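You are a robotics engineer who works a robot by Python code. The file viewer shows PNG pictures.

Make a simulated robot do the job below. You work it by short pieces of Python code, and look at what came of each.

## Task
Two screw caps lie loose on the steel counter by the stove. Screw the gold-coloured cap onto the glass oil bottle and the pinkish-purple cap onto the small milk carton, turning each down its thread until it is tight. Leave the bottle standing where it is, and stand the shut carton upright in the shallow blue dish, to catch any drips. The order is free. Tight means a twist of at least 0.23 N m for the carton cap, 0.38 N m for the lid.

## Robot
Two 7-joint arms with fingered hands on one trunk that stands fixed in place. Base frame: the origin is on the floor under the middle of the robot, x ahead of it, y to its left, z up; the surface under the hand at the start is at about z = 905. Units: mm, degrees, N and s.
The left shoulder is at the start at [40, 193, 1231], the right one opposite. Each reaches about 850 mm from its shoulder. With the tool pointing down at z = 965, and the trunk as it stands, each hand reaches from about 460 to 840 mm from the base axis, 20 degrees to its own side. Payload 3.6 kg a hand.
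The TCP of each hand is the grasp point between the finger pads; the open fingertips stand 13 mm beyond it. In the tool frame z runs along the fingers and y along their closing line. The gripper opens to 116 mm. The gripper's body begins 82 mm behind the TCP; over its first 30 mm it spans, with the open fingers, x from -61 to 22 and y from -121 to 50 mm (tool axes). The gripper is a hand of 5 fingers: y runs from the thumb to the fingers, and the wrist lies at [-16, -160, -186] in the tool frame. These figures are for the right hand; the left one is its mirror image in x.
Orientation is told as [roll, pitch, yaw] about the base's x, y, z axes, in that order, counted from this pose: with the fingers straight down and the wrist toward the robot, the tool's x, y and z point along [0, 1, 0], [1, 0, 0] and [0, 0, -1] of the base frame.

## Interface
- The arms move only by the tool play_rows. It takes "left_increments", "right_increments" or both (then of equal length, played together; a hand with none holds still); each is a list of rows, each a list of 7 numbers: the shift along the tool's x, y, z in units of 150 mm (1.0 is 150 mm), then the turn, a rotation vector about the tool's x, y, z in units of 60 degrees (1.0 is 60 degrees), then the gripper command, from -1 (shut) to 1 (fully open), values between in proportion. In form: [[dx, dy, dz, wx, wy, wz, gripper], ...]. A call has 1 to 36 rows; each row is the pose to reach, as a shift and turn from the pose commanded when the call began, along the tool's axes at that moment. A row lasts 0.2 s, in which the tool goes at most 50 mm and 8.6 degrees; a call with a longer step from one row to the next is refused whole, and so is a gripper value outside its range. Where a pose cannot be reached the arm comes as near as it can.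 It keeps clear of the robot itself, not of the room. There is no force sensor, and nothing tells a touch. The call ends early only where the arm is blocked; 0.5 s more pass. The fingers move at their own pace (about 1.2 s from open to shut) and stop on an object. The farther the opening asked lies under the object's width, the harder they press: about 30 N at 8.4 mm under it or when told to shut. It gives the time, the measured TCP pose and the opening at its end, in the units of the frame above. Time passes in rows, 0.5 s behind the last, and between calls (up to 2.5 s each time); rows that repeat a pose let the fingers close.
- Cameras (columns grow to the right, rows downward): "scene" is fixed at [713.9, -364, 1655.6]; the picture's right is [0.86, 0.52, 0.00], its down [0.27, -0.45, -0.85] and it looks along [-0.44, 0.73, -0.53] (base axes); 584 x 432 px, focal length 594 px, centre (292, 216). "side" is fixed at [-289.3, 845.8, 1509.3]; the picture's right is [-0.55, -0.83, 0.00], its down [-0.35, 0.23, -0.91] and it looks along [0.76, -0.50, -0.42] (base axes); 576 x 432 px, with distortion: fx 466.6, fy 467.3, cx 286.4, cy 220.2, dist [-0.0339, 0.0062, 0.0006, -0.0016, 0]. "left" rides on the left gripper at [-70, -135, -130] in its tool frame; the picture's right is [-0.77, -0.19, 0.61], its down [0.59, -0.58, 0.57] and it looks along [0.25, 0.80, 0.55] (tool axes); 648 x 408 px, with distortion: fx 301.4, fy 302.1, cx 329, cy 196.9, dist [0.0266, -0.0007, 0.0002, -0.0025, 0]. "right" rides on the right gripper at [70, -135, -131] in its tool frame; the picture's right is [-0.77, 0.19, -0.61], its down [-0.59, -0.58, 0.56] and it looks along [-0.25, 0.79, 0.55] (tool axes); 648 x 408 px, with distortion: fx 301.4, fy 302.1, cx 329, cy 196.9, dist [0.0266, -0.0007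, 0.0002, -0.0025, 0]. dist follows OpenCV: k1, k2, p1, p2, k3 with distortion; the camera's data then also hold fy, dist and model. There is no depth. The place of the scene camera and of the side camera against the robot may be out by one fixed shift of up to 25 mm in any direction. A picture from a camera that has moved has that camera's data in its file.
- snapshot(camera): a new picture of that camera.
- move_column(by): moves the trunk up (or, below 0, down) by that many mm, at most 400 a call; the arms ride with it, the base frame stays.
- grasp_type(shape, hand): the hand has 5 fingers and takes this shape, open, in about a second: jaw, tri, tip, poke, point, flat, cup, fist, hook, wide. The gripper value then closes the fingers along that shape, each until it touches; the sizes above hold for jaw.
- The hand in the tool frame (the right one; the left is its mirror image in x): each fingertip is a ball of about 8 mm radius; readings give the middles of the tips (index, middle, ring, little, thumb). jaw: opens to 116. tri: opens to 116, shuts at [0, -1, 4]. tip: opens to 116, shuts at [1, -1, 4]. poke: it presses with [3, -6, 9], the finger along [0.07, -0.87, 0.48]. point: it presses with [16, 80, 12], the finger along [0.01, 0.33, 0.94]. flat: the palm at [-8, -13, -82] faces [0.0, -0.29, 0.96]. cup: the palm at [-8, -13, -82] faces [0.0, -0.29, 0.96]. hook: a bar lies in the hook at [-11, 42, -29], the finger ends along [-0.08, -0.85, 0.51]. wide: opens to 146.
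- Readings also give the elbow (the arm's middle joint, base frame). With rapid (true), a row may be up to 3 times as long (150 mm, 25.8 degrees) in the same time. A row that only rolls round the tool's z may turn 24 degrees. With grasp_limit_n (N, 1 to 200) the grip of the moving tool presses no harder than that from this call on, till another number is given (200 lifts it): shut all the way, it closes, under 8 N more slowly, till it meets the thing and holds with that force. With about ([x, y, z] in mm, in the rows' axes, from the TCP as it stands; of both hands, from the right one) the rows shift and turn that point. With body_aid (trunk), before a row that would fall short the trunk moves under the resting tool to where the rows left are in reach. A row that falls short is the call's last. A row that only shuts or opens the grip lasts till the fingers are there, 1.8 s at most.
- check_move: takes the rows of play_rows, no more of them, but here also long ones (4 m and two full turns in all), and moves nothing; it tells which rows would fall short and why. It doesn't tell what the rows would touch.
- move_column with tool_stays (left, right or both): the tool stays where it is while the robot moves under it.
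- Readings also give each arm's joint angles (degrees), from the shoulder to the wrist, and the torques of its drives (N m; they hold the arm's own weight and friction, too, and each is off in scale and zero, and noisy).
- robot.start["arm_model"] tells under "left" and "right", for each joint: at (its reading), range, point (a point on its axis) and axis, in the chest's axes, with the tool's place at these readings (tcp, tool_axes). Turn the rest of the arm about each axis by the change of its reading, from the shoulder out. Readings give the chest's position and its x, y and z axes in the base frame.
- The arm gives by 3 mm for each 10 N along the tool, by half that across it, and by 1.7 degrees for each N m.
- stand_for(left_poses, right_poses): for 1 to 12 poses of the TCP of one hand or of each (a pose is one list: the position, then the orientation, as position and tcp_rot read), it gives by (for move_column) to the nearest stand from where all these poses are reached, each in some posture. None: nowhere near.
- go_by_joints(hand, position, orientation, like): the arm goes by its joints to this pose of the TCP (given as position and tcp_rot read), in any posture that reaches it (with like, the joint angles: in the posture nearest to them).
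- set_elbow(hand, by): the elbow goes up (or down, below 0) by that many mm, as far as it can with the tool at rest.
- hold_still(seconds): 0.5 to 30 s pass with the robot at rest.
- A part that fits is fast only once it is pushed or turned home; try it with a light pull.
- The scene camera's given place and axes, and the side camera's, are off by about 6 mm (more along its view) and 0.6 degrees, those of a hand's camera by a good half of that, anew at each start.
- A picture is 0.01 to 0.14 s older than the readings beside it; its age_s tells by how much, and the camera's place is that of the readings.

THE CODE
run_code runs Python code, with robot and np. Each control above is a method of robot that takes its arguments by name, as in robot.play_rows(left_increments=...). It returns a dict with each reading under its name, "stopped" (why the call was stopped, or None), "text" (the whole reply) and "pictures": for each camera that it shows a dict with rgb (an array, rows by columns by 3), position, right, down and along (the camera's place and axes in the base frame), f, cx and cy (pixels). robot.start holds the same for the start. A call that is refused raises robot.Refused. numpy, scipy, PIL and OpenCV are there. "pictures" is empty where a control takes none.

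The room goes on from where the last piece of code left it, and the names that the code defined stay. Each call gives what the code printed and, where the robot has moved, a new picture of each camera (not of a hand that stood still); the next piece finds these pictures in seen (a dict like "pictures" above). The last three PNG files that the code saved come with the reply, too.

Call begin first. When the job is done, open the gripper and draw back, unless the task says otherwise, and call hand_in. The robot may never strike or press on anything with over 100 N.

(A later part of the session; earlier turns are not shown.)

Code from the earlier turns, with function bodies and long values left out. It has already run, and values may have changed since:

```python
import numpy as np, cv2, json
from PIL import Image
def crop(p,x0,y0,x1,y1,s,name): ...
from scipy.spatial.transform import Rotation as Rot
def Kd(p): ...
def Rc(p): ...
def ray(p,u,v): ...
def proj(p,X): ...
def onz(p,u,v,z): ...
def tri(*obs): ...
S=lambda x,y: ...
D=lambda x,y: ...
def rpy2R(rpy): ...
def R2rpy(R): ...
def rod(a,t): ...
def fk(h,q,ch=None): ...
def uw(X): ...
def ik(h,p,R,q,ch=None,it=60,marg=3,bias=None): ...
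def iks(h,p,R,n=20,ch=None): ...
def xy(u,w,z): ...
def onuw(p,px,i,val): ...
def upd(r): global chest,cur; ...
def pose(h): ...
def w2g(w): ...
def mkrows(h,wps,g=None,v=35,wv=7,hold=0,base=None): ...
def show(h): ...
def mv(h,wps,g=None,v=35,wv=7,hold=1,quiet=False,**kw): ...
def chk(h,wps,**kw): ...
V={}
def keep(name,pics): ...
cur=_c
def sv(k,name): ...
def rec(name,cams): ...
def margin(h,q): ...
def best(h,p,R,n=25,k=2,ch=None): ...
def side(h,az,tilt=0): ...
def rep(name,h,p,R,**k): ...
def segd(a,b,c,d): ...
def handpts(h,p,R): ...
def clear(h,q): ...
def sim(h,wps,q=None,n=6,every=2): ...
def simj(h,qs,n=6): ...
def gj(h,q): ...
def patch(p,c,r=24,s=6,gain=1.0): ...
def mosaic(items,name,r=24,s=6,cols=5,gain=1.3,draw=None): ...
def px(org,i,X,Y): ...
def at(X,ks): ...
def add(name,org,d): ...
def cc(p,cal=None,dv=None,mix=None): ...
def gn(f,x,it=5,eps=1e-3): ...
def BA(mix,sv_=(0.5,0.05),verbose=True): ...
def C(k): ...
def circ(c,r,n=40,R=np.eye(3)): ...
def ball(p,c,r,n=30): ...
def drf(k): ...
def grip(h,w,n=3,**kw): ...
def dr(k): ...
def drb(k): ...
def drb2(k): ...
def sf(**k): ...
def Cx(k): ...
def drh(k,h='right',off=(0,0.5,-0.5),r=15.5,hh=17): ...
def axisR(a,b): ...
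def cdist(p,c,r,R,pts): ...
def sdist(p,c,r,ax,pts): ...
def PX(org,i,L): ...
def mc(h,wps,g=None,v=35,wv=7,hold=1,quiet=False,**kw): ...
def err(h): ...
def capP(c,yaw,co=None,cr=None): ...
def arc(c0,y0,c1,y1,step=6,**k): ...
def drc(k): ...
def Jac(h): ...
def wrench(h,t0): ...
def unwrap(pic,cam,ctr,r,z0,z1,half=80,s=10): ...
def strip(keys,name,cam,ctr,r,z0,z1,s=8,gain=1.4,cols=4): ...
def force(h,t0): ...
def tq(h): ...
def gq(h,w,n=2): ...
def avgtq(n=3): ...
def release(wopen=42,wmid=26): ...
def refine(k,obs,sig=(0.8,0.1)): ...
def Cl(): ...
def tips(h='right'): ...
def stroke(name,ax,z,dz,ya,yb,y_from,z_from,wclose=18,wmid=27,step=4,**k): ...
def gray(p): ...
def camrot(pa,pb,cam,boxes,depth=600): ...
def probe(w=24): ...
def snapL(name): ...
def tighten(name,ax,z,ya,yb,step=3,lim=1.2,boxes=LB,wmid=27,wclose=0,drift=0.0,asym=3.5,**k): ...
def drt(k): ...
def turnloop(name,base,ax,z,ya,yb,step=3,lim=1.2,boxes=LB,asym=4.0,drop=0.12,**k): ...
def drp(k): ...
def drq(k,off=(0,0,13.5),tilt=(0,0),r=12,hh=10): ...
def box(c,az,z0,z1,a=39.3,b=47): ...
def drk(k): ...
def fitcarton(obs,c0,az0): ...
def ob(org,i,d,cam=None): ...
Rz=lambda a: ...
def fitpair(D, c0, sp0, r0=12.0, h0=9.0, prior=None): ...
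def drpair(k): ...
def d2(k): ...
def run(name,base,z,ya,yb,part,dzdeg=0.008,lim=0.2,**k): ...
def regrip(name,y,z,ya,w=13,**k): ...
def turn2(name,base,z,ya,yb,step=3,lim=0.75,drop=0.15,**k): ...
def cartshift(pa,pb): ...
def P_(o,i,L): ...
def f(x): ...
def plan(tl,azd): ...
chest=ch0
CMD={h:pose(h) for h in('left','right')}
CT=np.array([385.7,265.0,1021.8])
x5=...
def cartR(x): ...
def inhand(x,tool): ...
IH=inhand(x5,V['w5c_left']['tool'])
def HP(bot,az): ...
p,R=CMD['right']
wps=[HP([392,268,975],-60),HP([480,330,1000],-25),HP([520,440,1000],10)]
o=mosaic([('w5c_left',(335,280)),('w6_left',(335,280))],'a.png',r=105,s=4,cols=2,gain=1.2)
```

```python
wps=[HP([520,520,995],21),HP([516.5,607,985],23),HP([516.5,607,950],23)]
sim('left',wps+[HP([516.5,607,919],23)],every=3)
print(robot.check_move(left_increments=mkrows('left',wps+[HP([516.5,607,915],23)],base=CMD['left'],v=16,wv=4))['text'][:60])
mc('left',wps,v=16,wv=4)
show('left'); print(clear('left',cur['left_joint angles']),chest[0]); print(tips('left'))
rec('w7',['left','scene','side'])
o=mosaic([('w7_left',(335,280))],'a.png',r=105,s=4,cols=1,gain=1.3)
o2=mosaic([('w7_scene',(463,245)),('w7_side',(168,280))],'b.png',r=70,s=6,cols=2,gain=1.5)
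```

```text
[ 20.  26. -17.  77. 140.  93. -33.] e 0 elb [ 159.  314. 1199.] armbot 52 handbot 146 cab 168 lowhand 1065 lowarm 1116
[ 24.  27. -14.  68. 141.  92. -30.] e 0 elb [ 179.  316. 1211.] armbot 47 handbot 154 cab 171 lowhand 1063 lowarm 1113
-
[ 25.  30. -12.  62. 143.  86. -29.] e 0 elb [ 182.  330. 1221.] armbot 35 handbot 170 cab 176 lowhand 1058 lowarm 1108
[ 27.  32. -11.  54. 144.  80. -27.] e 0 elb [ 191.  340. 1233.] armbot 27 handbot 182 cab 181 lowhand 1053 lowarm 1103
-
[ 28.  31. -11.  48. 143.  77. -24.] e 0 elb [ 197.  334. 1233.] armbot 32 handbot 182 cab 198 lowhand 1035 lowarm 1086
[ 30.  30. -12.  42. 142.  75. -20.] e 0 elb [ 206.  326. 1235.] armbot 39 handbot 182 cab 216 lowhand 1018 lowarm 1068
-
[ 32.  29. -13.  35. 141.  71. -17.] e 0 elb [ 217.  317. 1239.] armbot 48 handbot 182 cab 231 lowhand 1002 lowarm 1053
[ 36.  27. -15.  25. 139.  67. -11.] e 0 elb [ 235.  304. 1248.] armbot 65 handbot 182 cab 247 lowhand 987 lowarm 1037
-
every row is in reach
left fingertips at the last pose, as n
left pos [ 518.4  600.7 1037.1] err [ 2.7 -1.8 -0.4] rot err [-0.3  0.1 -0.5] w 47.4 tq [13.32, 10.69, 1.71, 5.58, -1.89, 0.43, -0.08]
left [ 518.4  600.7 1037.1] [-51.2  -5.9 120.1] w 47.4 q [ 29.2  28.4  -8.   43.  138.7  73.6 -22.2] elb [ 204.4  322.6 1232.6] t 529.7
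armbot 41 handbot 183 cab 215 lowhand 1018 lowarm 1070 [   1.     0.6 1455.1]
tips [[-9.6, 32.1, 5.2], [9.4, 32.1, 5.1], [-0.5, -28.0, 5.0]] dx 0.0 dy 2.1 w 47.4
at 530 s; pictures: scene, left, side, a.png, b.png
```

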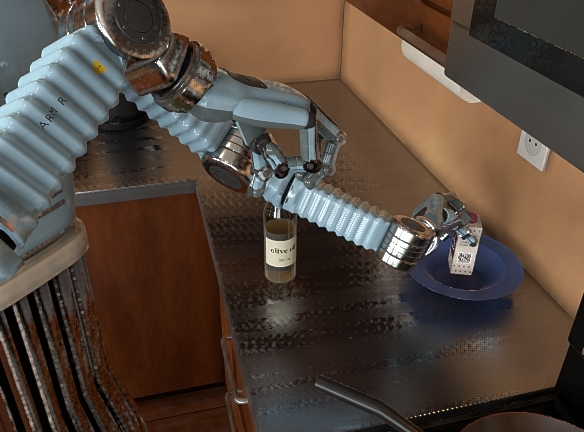

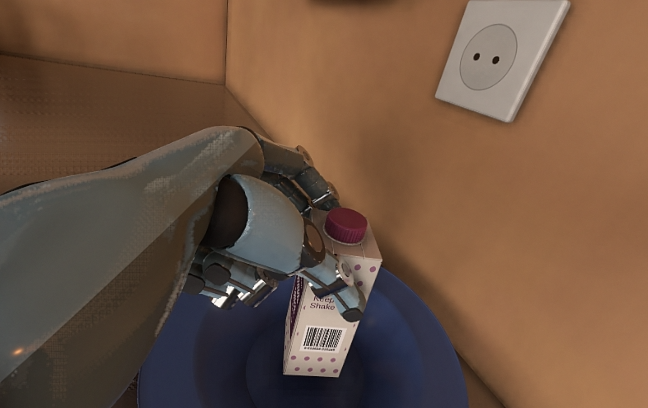

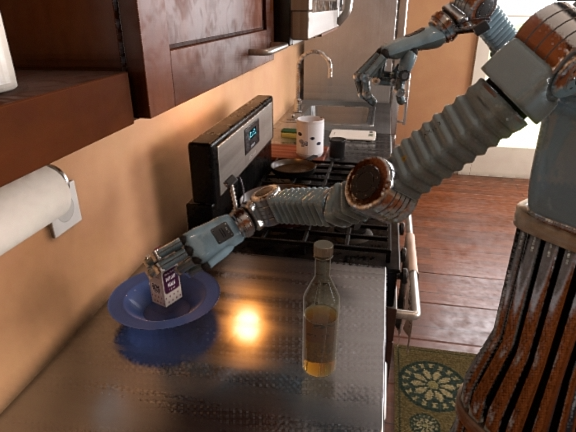

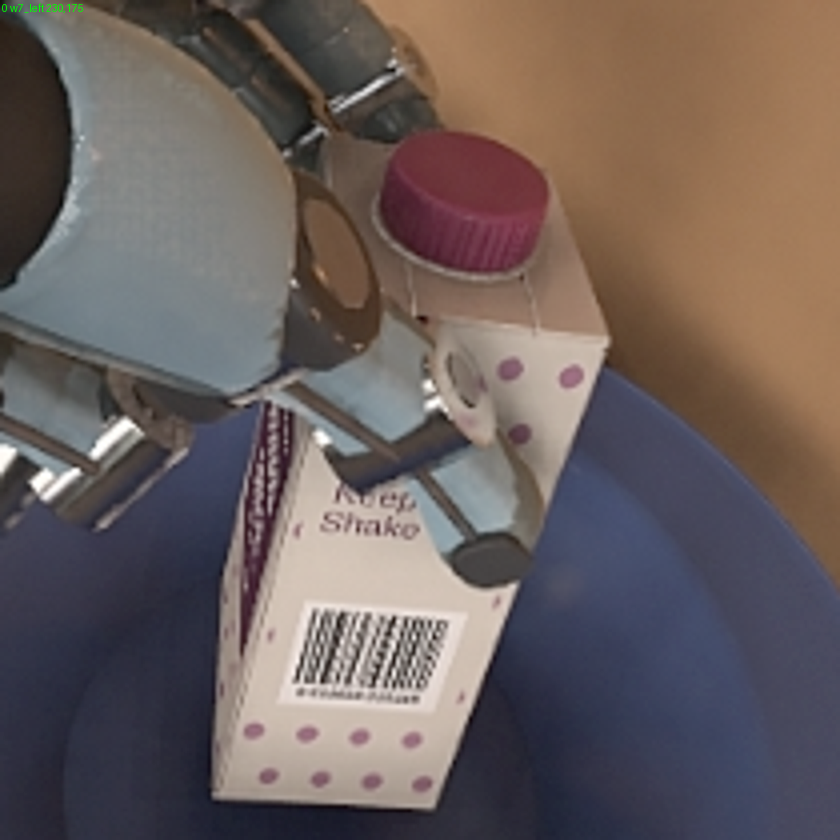

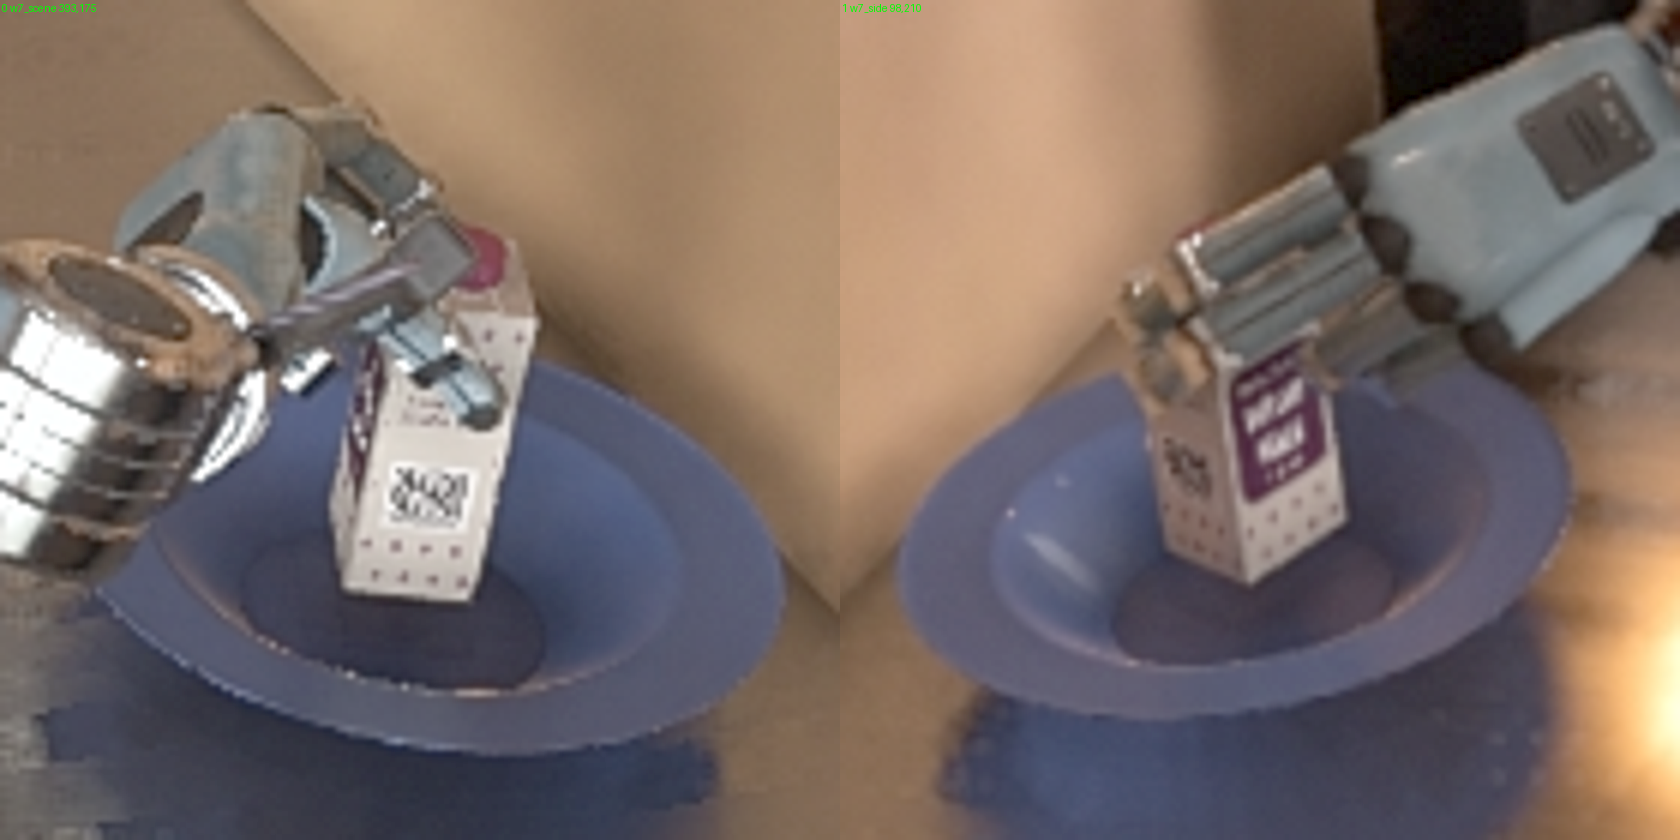

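```python
oL=ob(o,0,{'c1t':(609,339),'c4t':(326,137),'c2b':(212,798),'c1b':(435,808)})
oS=ob(o2,0,{'c1t':(537,318),'c1b':(470,603),'c2b':(342,594)})+ob(o2,1,{'c4b':(1250,585),'c2b':(1349,521),'c3b':(1166,549)})
fitcarton(oL,[516,607,1057],23); fitcarton(oS,[516,607,1057],23)
x7=fitcarton(oL+oS,[516,607,1057],23)
print('bottom',x7[:3]+cartR(x7)@[0,0,-107])
IH0=IH; IH=inhand(x7,V['w7_left']['tool']); print(IH[0],IH0[0])
```

```text
carton top [ 517.9  608.2 1054.6] tilt [-1.4  0.8] az 23.2 cost 2.9 sd [0.2 0.9 0.6 0.3 0.2 0.5]
carton top [ 516.4  605.4 1055.5] tilt [-1.1  0.6] az 22.5 cost 5.6 sd [0.7 1.4 0.5 0.9 0.5 1.2]
carton top [ 517.8  607.1 1055.4] tilt [-1.2  0.9] az 23.2 cost 27.0 sd [0.2 0.5 0.3 0.3 0.2 0.4]
bottom [516.2 604.8 948.4]
[69.  -4.5 55.7] [66.5 -5.9 56.8]
at 530 s; pictures: none, as the robot has not moved
```

```python
XYd=[514.5,608.3]
mc('left',[HP(XYd+[930],22)],v=6,wv=1.5)
mc('left',[HP(XYd+[927],22)],v=3,quiet=True)
T0=np.array(cur['left_joint torques'])
def botz():
    p,R=pose('left'); return p+R@IH[0]
print(botz())
for z in np.arange(925,915.9,-1.5):
    mc('left',[HP(XYd+[z],22)],v=3,quiet=True)
    F=force('left',T0); print(z,botz(),np.round(F,1),tips('left'))
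    if F[2]>3.0: break
rec('w8',['left','scene','side'])
o=mosaic([('w7_left',(335,280)),('w8_left',(335,280))],'a.png',r=105,s=4,cols=2,gain=1.3)
o2=mosaic([('w8_scene',(463,245)),('w8_side',(168,280))],'b.png',r=70,s=6,cols=2,gain=1.5)
```

```text
left pos [ 516.5  601.4 1017.6] err [ 1.3 -0.8 -1. ] rot err [-0.3  0.   0. ] w 47.4 tq [13.12, 10.05, 1.13, 5.12, -1.94, 0.67, -0.06]
[517.4 606.9 925.6]
925.0 [516.  607.  923.5] [-0.4 -0.2 -0.2] tips [[-9.6, 32.1, 5.2], [9.4, 32.1, 5.1], [-0.5, -28.0, 5.0]] dx 0.0 dy 2.1 w 47.4
923.5 [516.3 606.1 922.4] [-0.2 -0.2  0.2] tips [[-9.6, 32.1, 5.2], [9.4, 32.1, 5.1], [-0.5, -28.0, 5.0]] dx 0.0 dy 2.1 w 47.4
922.0 [514.8 606.5 919.4] [-0.4 -0.3  0.2] tips [[-9.6, 32.1, 5.2], [9.4, 32.1, 5.1], [-0.5, -28.0, 5.0]] dx 0.0 dy 2.1 w 47.4
920.5 [515.  606.2 919.1] [0.3 0.9 2.2] tips [[-9.6, 32.1, 5.2], [9.1, 31.6, 4.8], [-0.5, -28.0, 5.0]] dx 0.6 dy 1.9 w 47.4
919.0 [516.9 606.6 920.1] [-0.9  0.8  5.6] tips [[-9.6, 32.1, 5.2], [9.1, 31.6, 4.8], [-1.6, -27.7, 5.6]] dx 0.6 dy 2.1 w 47.3
at 534 s; pictures: scene, left, side, a.png, b.png
```

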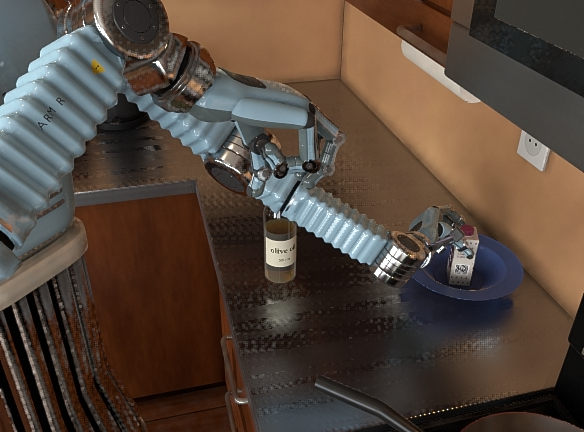

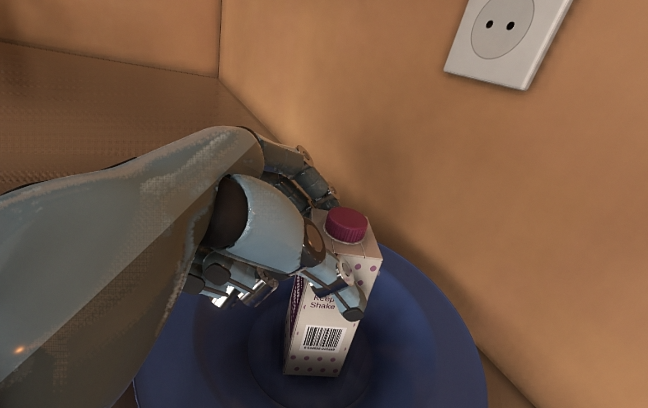

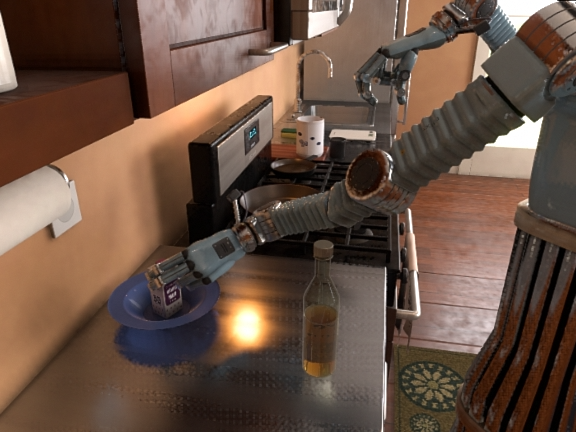

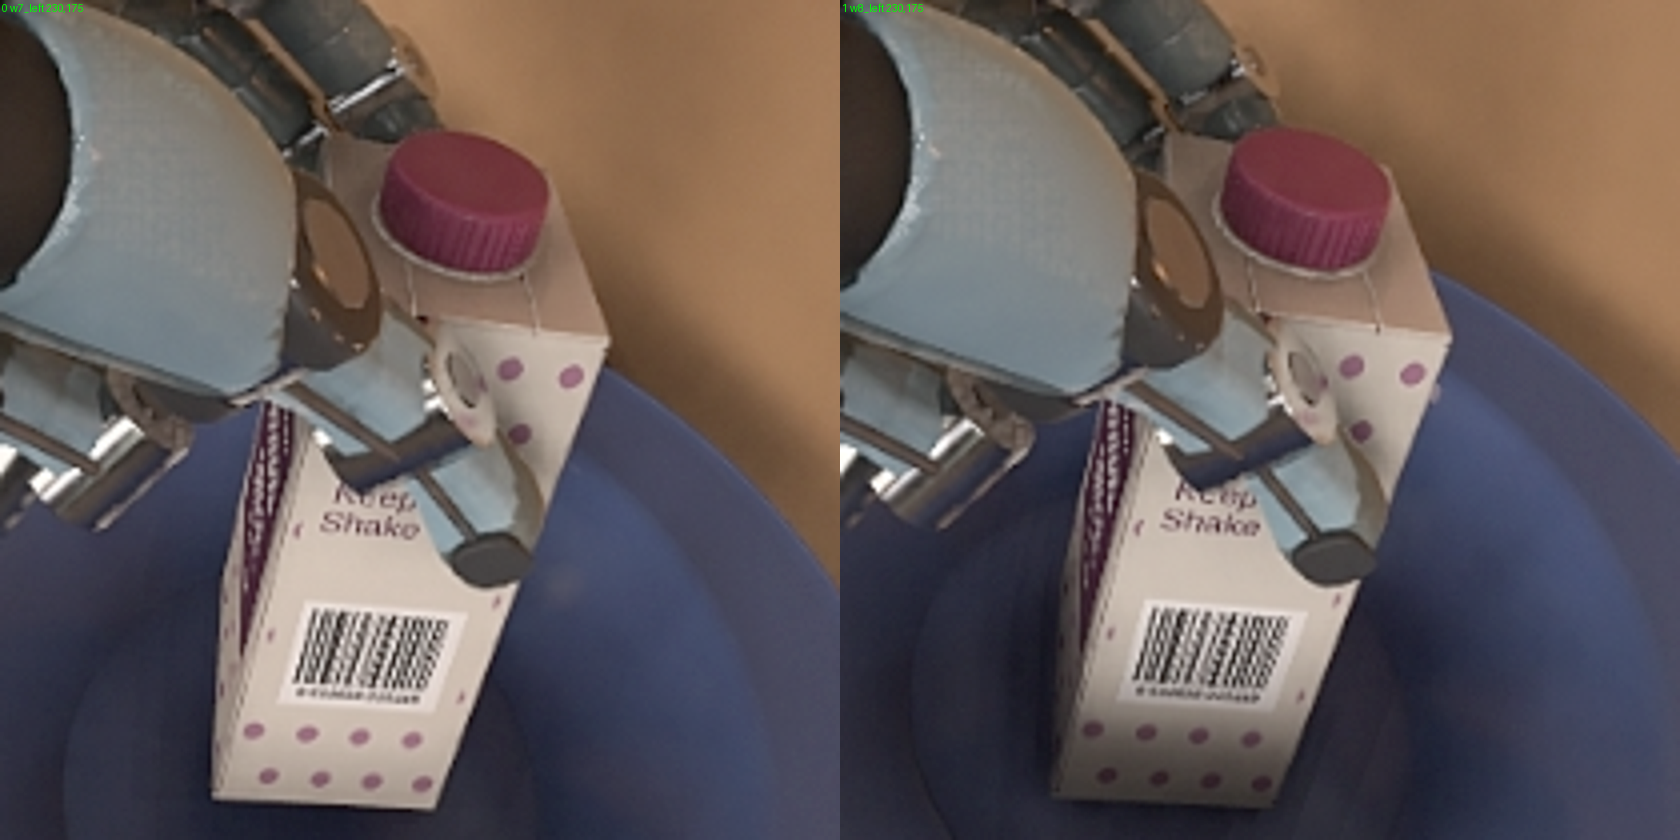

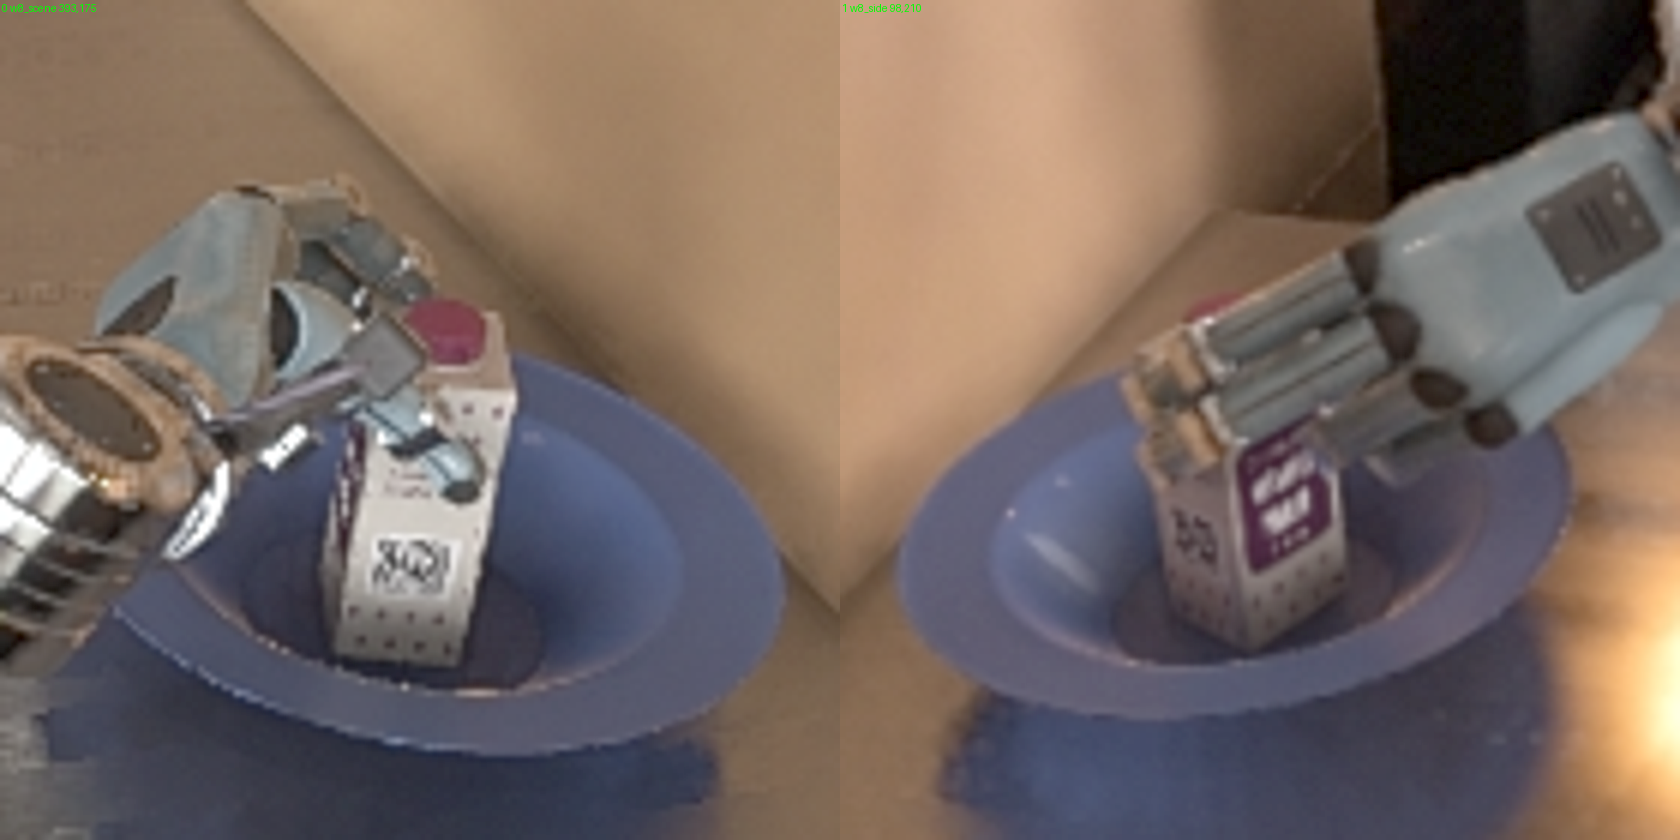

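```python
mc('left',[HP(XYd+[919.8],22)],v=3,quiet=True)
for w in (46,51,57,66,86):
    gq('left',w,2); print(w,tips('left'),np.round(force('left',T0),1))
rec('w9',['left','scene','side'])
o=mosaic([('w8_left',(335,280)),('w9_left',(335,280))],'a.png',r=105,s=4,cols=2,gain=1.3)
o2=mosaic([('w9_scene',(463,245)),('w9_side',(168,280))],'b.png',r=70,s=6,cols=2,gain=1.5)
```

```text
46 tips [[-8.5, 31.8, 4.7], [9.2, 32.0, 4.2], [-0.3, -30.9, 4.7]] dx -0.2 dy 0.5 w 49.1 [-0.7 -1.1  5.2]
51 tips [[-9.2, 34.0, 3.9], [8.9, 33.9, 4.0], [0.5, -32.2, 6.4]] dx 0.1 dy 0.9 w 54.4 [-0.2 -0.4  3.4]
57 tips [[-10.0, 36.6, 4.5], [8.3, 36.0, 3.3], [-0.5, -37.0, 5.1]] dx 0.7 dy -0.4 w 57.0 [-0.2 -0.7  1.9]
66 tips [[-9.7, 40.9, 4.5], [8.8, 41.1, 4.0], [-0.8, -41.9, 5.3]] dx -0.2 dy -0.4 w 66.6 [-0.2 -0.7  2.1]
86 tips [[-9.4, 50.3, 4.4], [8.6, 50.6, 3.9], [0.7, -51.8, 3.4]] dx -0.3 dy -0.7 w 85.3 [-0.  -0.4  2.1]
at 539 s; pictures: scene, left, side, a.png, b.png
```

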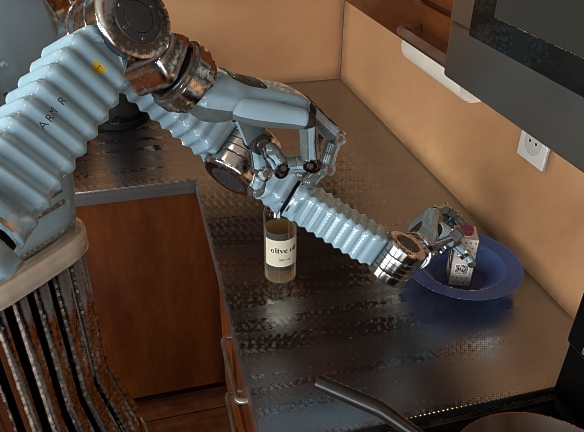

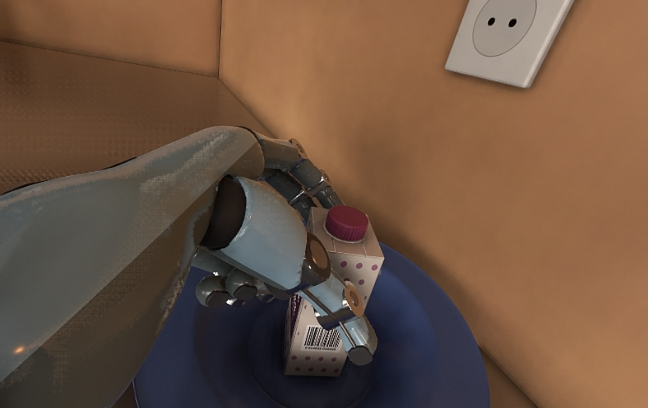

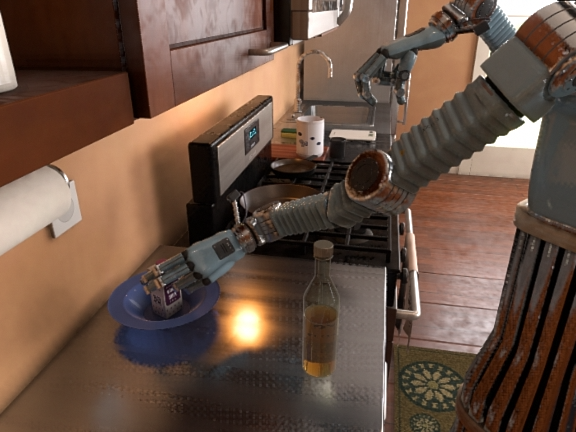

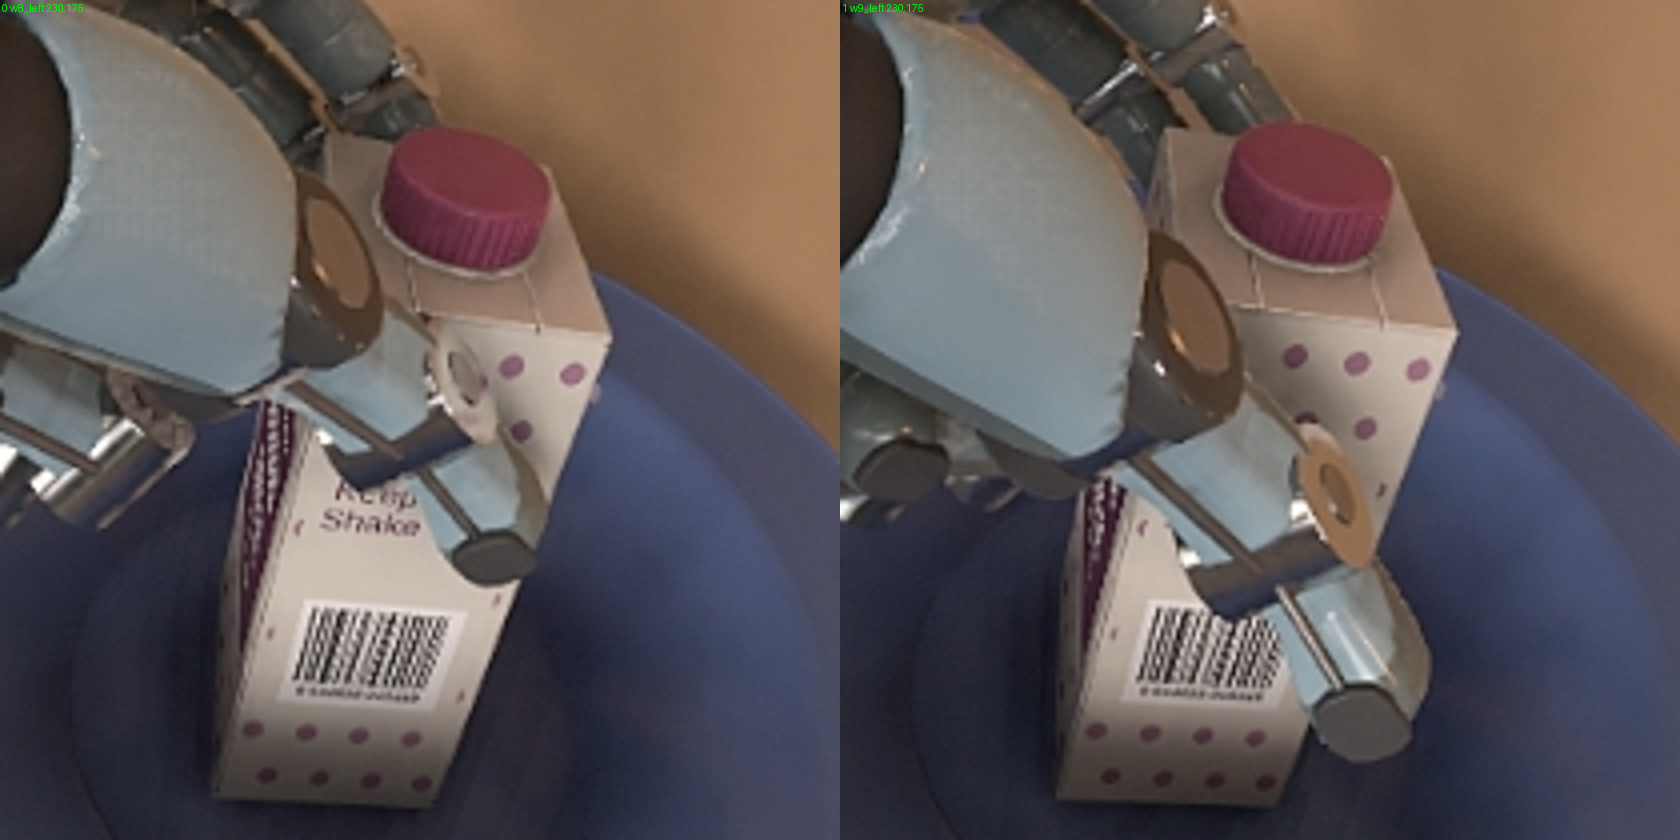

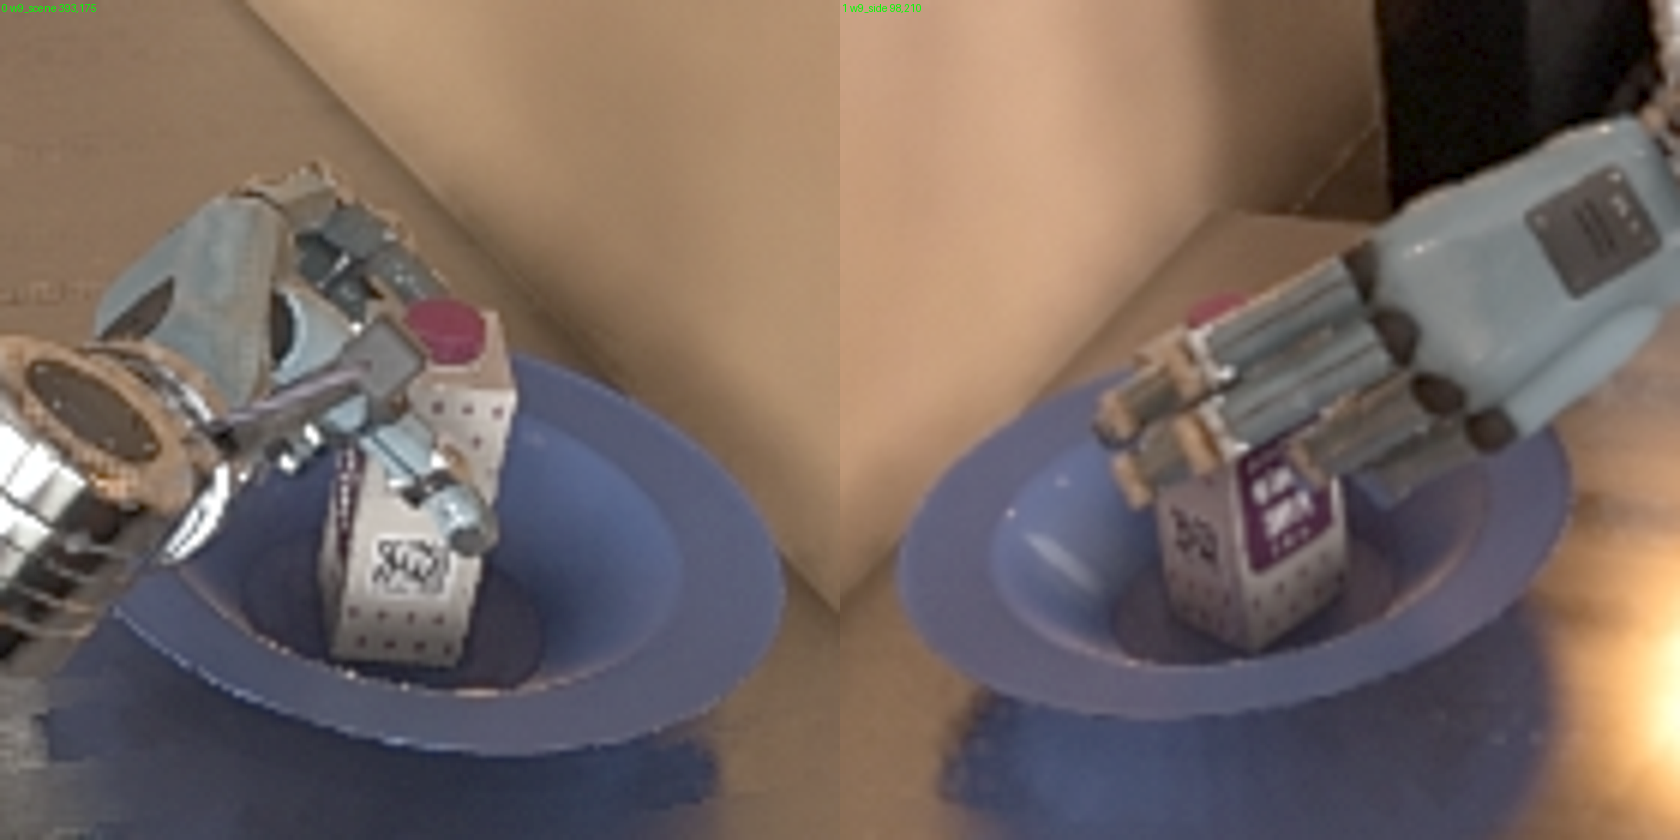

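```python
p,R=CMD['left']
wps=[(p+[-3,-8,30],None),(p+[-3,-20,75],None),(np.array([522,500,1100.]),HP([0,0,0],20)[1]),(np.array([520,430,1105.]),HP([0,0,0],8)[1]),(np.array([500,360,1110.]),HP([0,0,0],-15)[1])]
sim('left',wps,every=3)
mc('left',wps[:2],v=12)
print(clear('left',cur['left_joint angles']))
mc('left',wps[2:],v=20,wv=5)
print(clear('left',cur['left_joint angles']))
rec('wA',['left','right','scene','side'])
```

```text
[ 29.  27.  -9.  40. 136.  71. -18.] e 0 elb [ 203.  316. 1228.] armbot 42 handbot 177 cab 231 lowhand 1003 lowarm 1051
[ 26.  28.  -8.  48. 137.  74. -22.] e 0 elb [ 190.  322. 1222.] armbot 34 handbot 174 cab 216 lowhand 1018 lowarm 1066
-
[ 24.  29.  -7.  56. 139.  78. -27.] e 0 elb [ 180.  328. 1219.] armbot 29 handbot 173 cab 194 lowhand 1040 lowarm 1088
[ 23.  30.  -6.  62. 139.  82. -31.] e 0 elb [ 174.  332. 1217.] armbot 27 handbot 172 cab 171 lowhand 1063 lowarm 1111
-
[ 22.  27.  -8.  68. 138.  87. -33.] e 0 elb [ 171.  320. 1209.] armbot 41 handbot 162 cab 163 lowhand 1071 lowarm 1119
[ 22.  24. -10.  73. 136.  92. -34.] e 0 elb [ 172.  305. 1202.] armbot 57 handbot 153 cab 155 lowhand 1080 lowarm 1127
-
[ 18.  24. -13.  81. 135.  92. -37.] e 0 elb [ 151.  304. 1191.] armbot 62 handbot 147 cab 153 lowhand 1082 lowarm 1129
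[ 15.  23. -16.  88. 135.  91. -39.] e 0 elb [ 133.  303. 1183.] armbot 68 handbot 145 cab 150 lowhand 1085 lowarm 1128
-
[  8.  26. -19. 100. 137.  86. -43.] e 0 elb [  94.  320. 1178.] armbot 69 handbot 141 cab 148 lowhand 1087 lowarm 1123
[  2.  30. -22. 108. 139.  80. -45.] e 0 elb [  60.  339. 1181.] armbot 72 handbot 142 cab 145 lowhand 1090 lowarm 1126
-
left pos [ 512.9  582.2 1082.1] err [ 0.7 -0.  -1.3] rot err [-0.3  0.1  0. ] w 85.3 tq [12.4, 8.96, 2.22, 5.14, -1.83, 0.03, -0.04]
armbot 25 handbot 172 cab 171 lowhand 1063 lowarm 1111
left pos [ 501.7  357.8 1108. ] err [ 1.7 -2.2 -2. ] rot err [-0.2  0.4 -0.1] w 85.4 tq [7.99, 4.98, 3.91, 5.63, -1.7, -0.24, -0.05]
armbot 68 handbot 143 cab 146 lowhand 1088 lowarm 1128
at 545 s; pictures: scene, left, side
```

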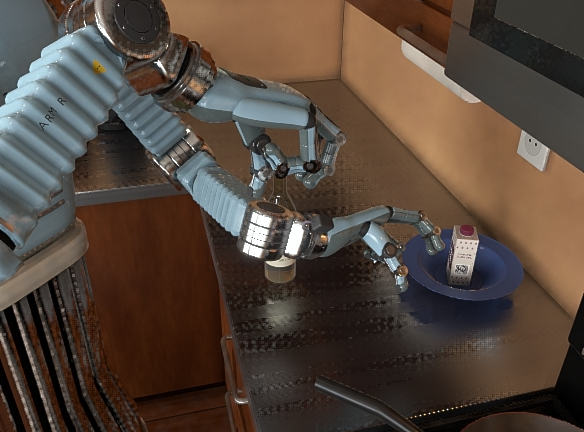

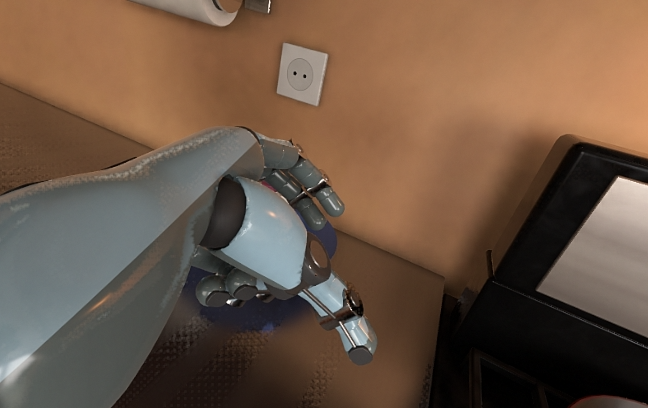

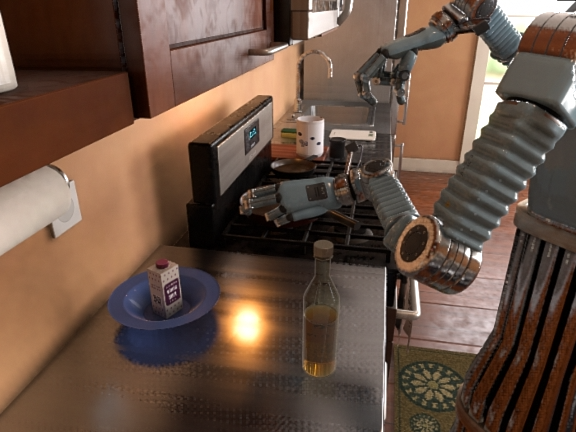

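```python
pR,RR_=CMD['right']
wr=[(np.array([470,-60,1300.]),rpy2R([0,0,25]))]
sim('right',wr,every=3)
print(robot.check_move(right_increments=mkrows('right',wr,base=CMD['right']))['text'][:60])
mc('right',wr,v=25,wv=5,g=1.0)
wl=[(np.array([450,270,1140.]),HP([0,0,0],-40)[1]),(np.array([400,170,1160.]),HP([0,0,0],-58)[1])]
sim('left',wl,every=3)
print(robot.check_move(left_increments=mkrows('left',wl,base=CMD['left']))['text'][:60])
```

```text
[ 60.  44. -41. 130.  53. -81.  44.] e 0 elb [ 298. -344. 1380.] armbot 451 handbot 428 cab 182 lowhand 1311 lowarm 1325
[ 52.  54. -36. 132.  49. -82.  49.] e 0 elb [ 255. -399. 1376.] armbot 525 handbot 523 cab 222 lowhand 1295 lowarm 1321
-
every row is in reach
right fingertips at the last pose, as 
right pos [ 470.7  -60.3 1301.1] err [ 0.7 -0.3  1.1] rot err [-0.1 -0.3  0.3] w 116.2 tq [13.13, 6.13, 6.46, 2.22, -0.95, 0.74, -0.14]
[ -4.  36. -26. 120. 142.  75. -47.] e 0 elb [  27.  368. 1196.] armbot 78 handbot 136 cab 173 lowhand 1104 lowarm 1141
[ -9.  43. -28. 129. 144.  68. -48.] e 0 elb [  -1.  394. 1216.] armbot 90 handbot 132 cab 159 lowhand 1120 lowarm 1161
-
[-11.  45. -32. 135. 143.  65. -50.] e 0 elb [ -13.  401. 1223.] armbot 108 handbot 147 cab 149 lowhand 1130 lowarm 1168
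[-12.  46. -37. 140. 143.  62. -53.] e 0 elb [ -19.  406. 1228.] armbot 122 handbot 170 cab 149 lowhand 1140 lowarm 1173
-
every row is in reach
left fingertips at the last pose, as n
at 547 s; pictures: scene, right, side
```

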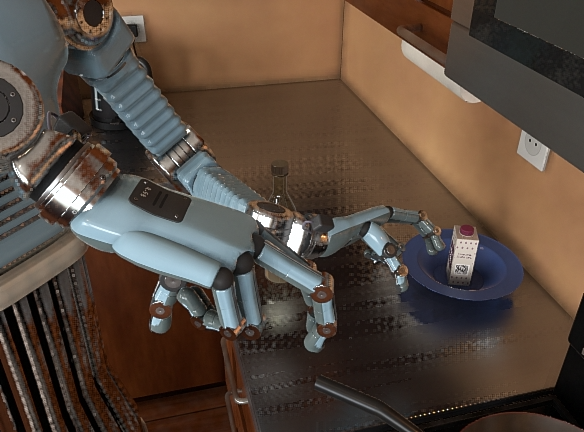

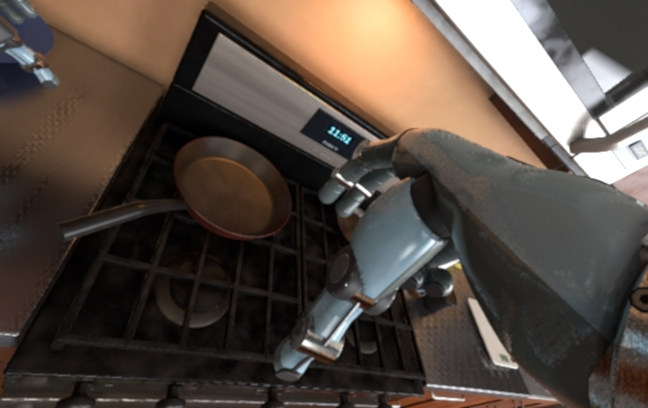

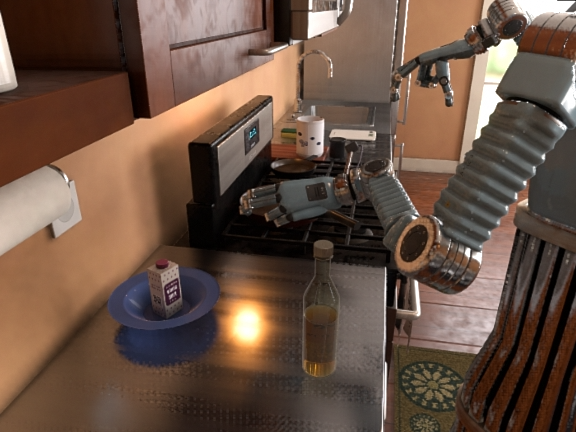

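```python
mc('left',[(np.array([450,270,1140.]),HP([0,0,0],-40)[1]),(np.array([420,190,1150.]),HP([0,0,0],-52)[1])],v=20,wv=5,g=1.0)
print(clear('left',cur['left_joint angles']))
upd(robot.hold_still(seconds=3))
rec('wZ',['left','right','scene','side'])
A=np.vstack([np.hstack([V['v0_scene']['rgb'],V['wZ_scene']['rgb']]),np.pad(np.hstack([V['v0_side']['rgb'],V['wZ_side']['rgb']]),((0,0),(0,16),(0,0)))])
Image.fromarray(A.astype(np.uint8)).resize((1752,1296),Image.LANCZOS).save('a.png')
o2=mosaic([('wZ_scene',(463,255)),('wZ_side',(166,290)),('wZ_side',(322,265)),('wA_side',(322,265))],'b.png',r=45,s=8,cols=2,gain=1.4)
```

```text
left pos [ 420.9  190.2 1149. ] err [ 0.9  0.2 -1. ] rot err [-0.   0.2  0.1] w 115.8 tq [3.48, 5.07, 3.89, 6.4, -1.46, -0.57, -0.03]
armbot 114 handbot 167 cab 150 lowhand 1129 lowarm 1161
at 553 s; pictures: scene, left, side, a.png, b.png
```

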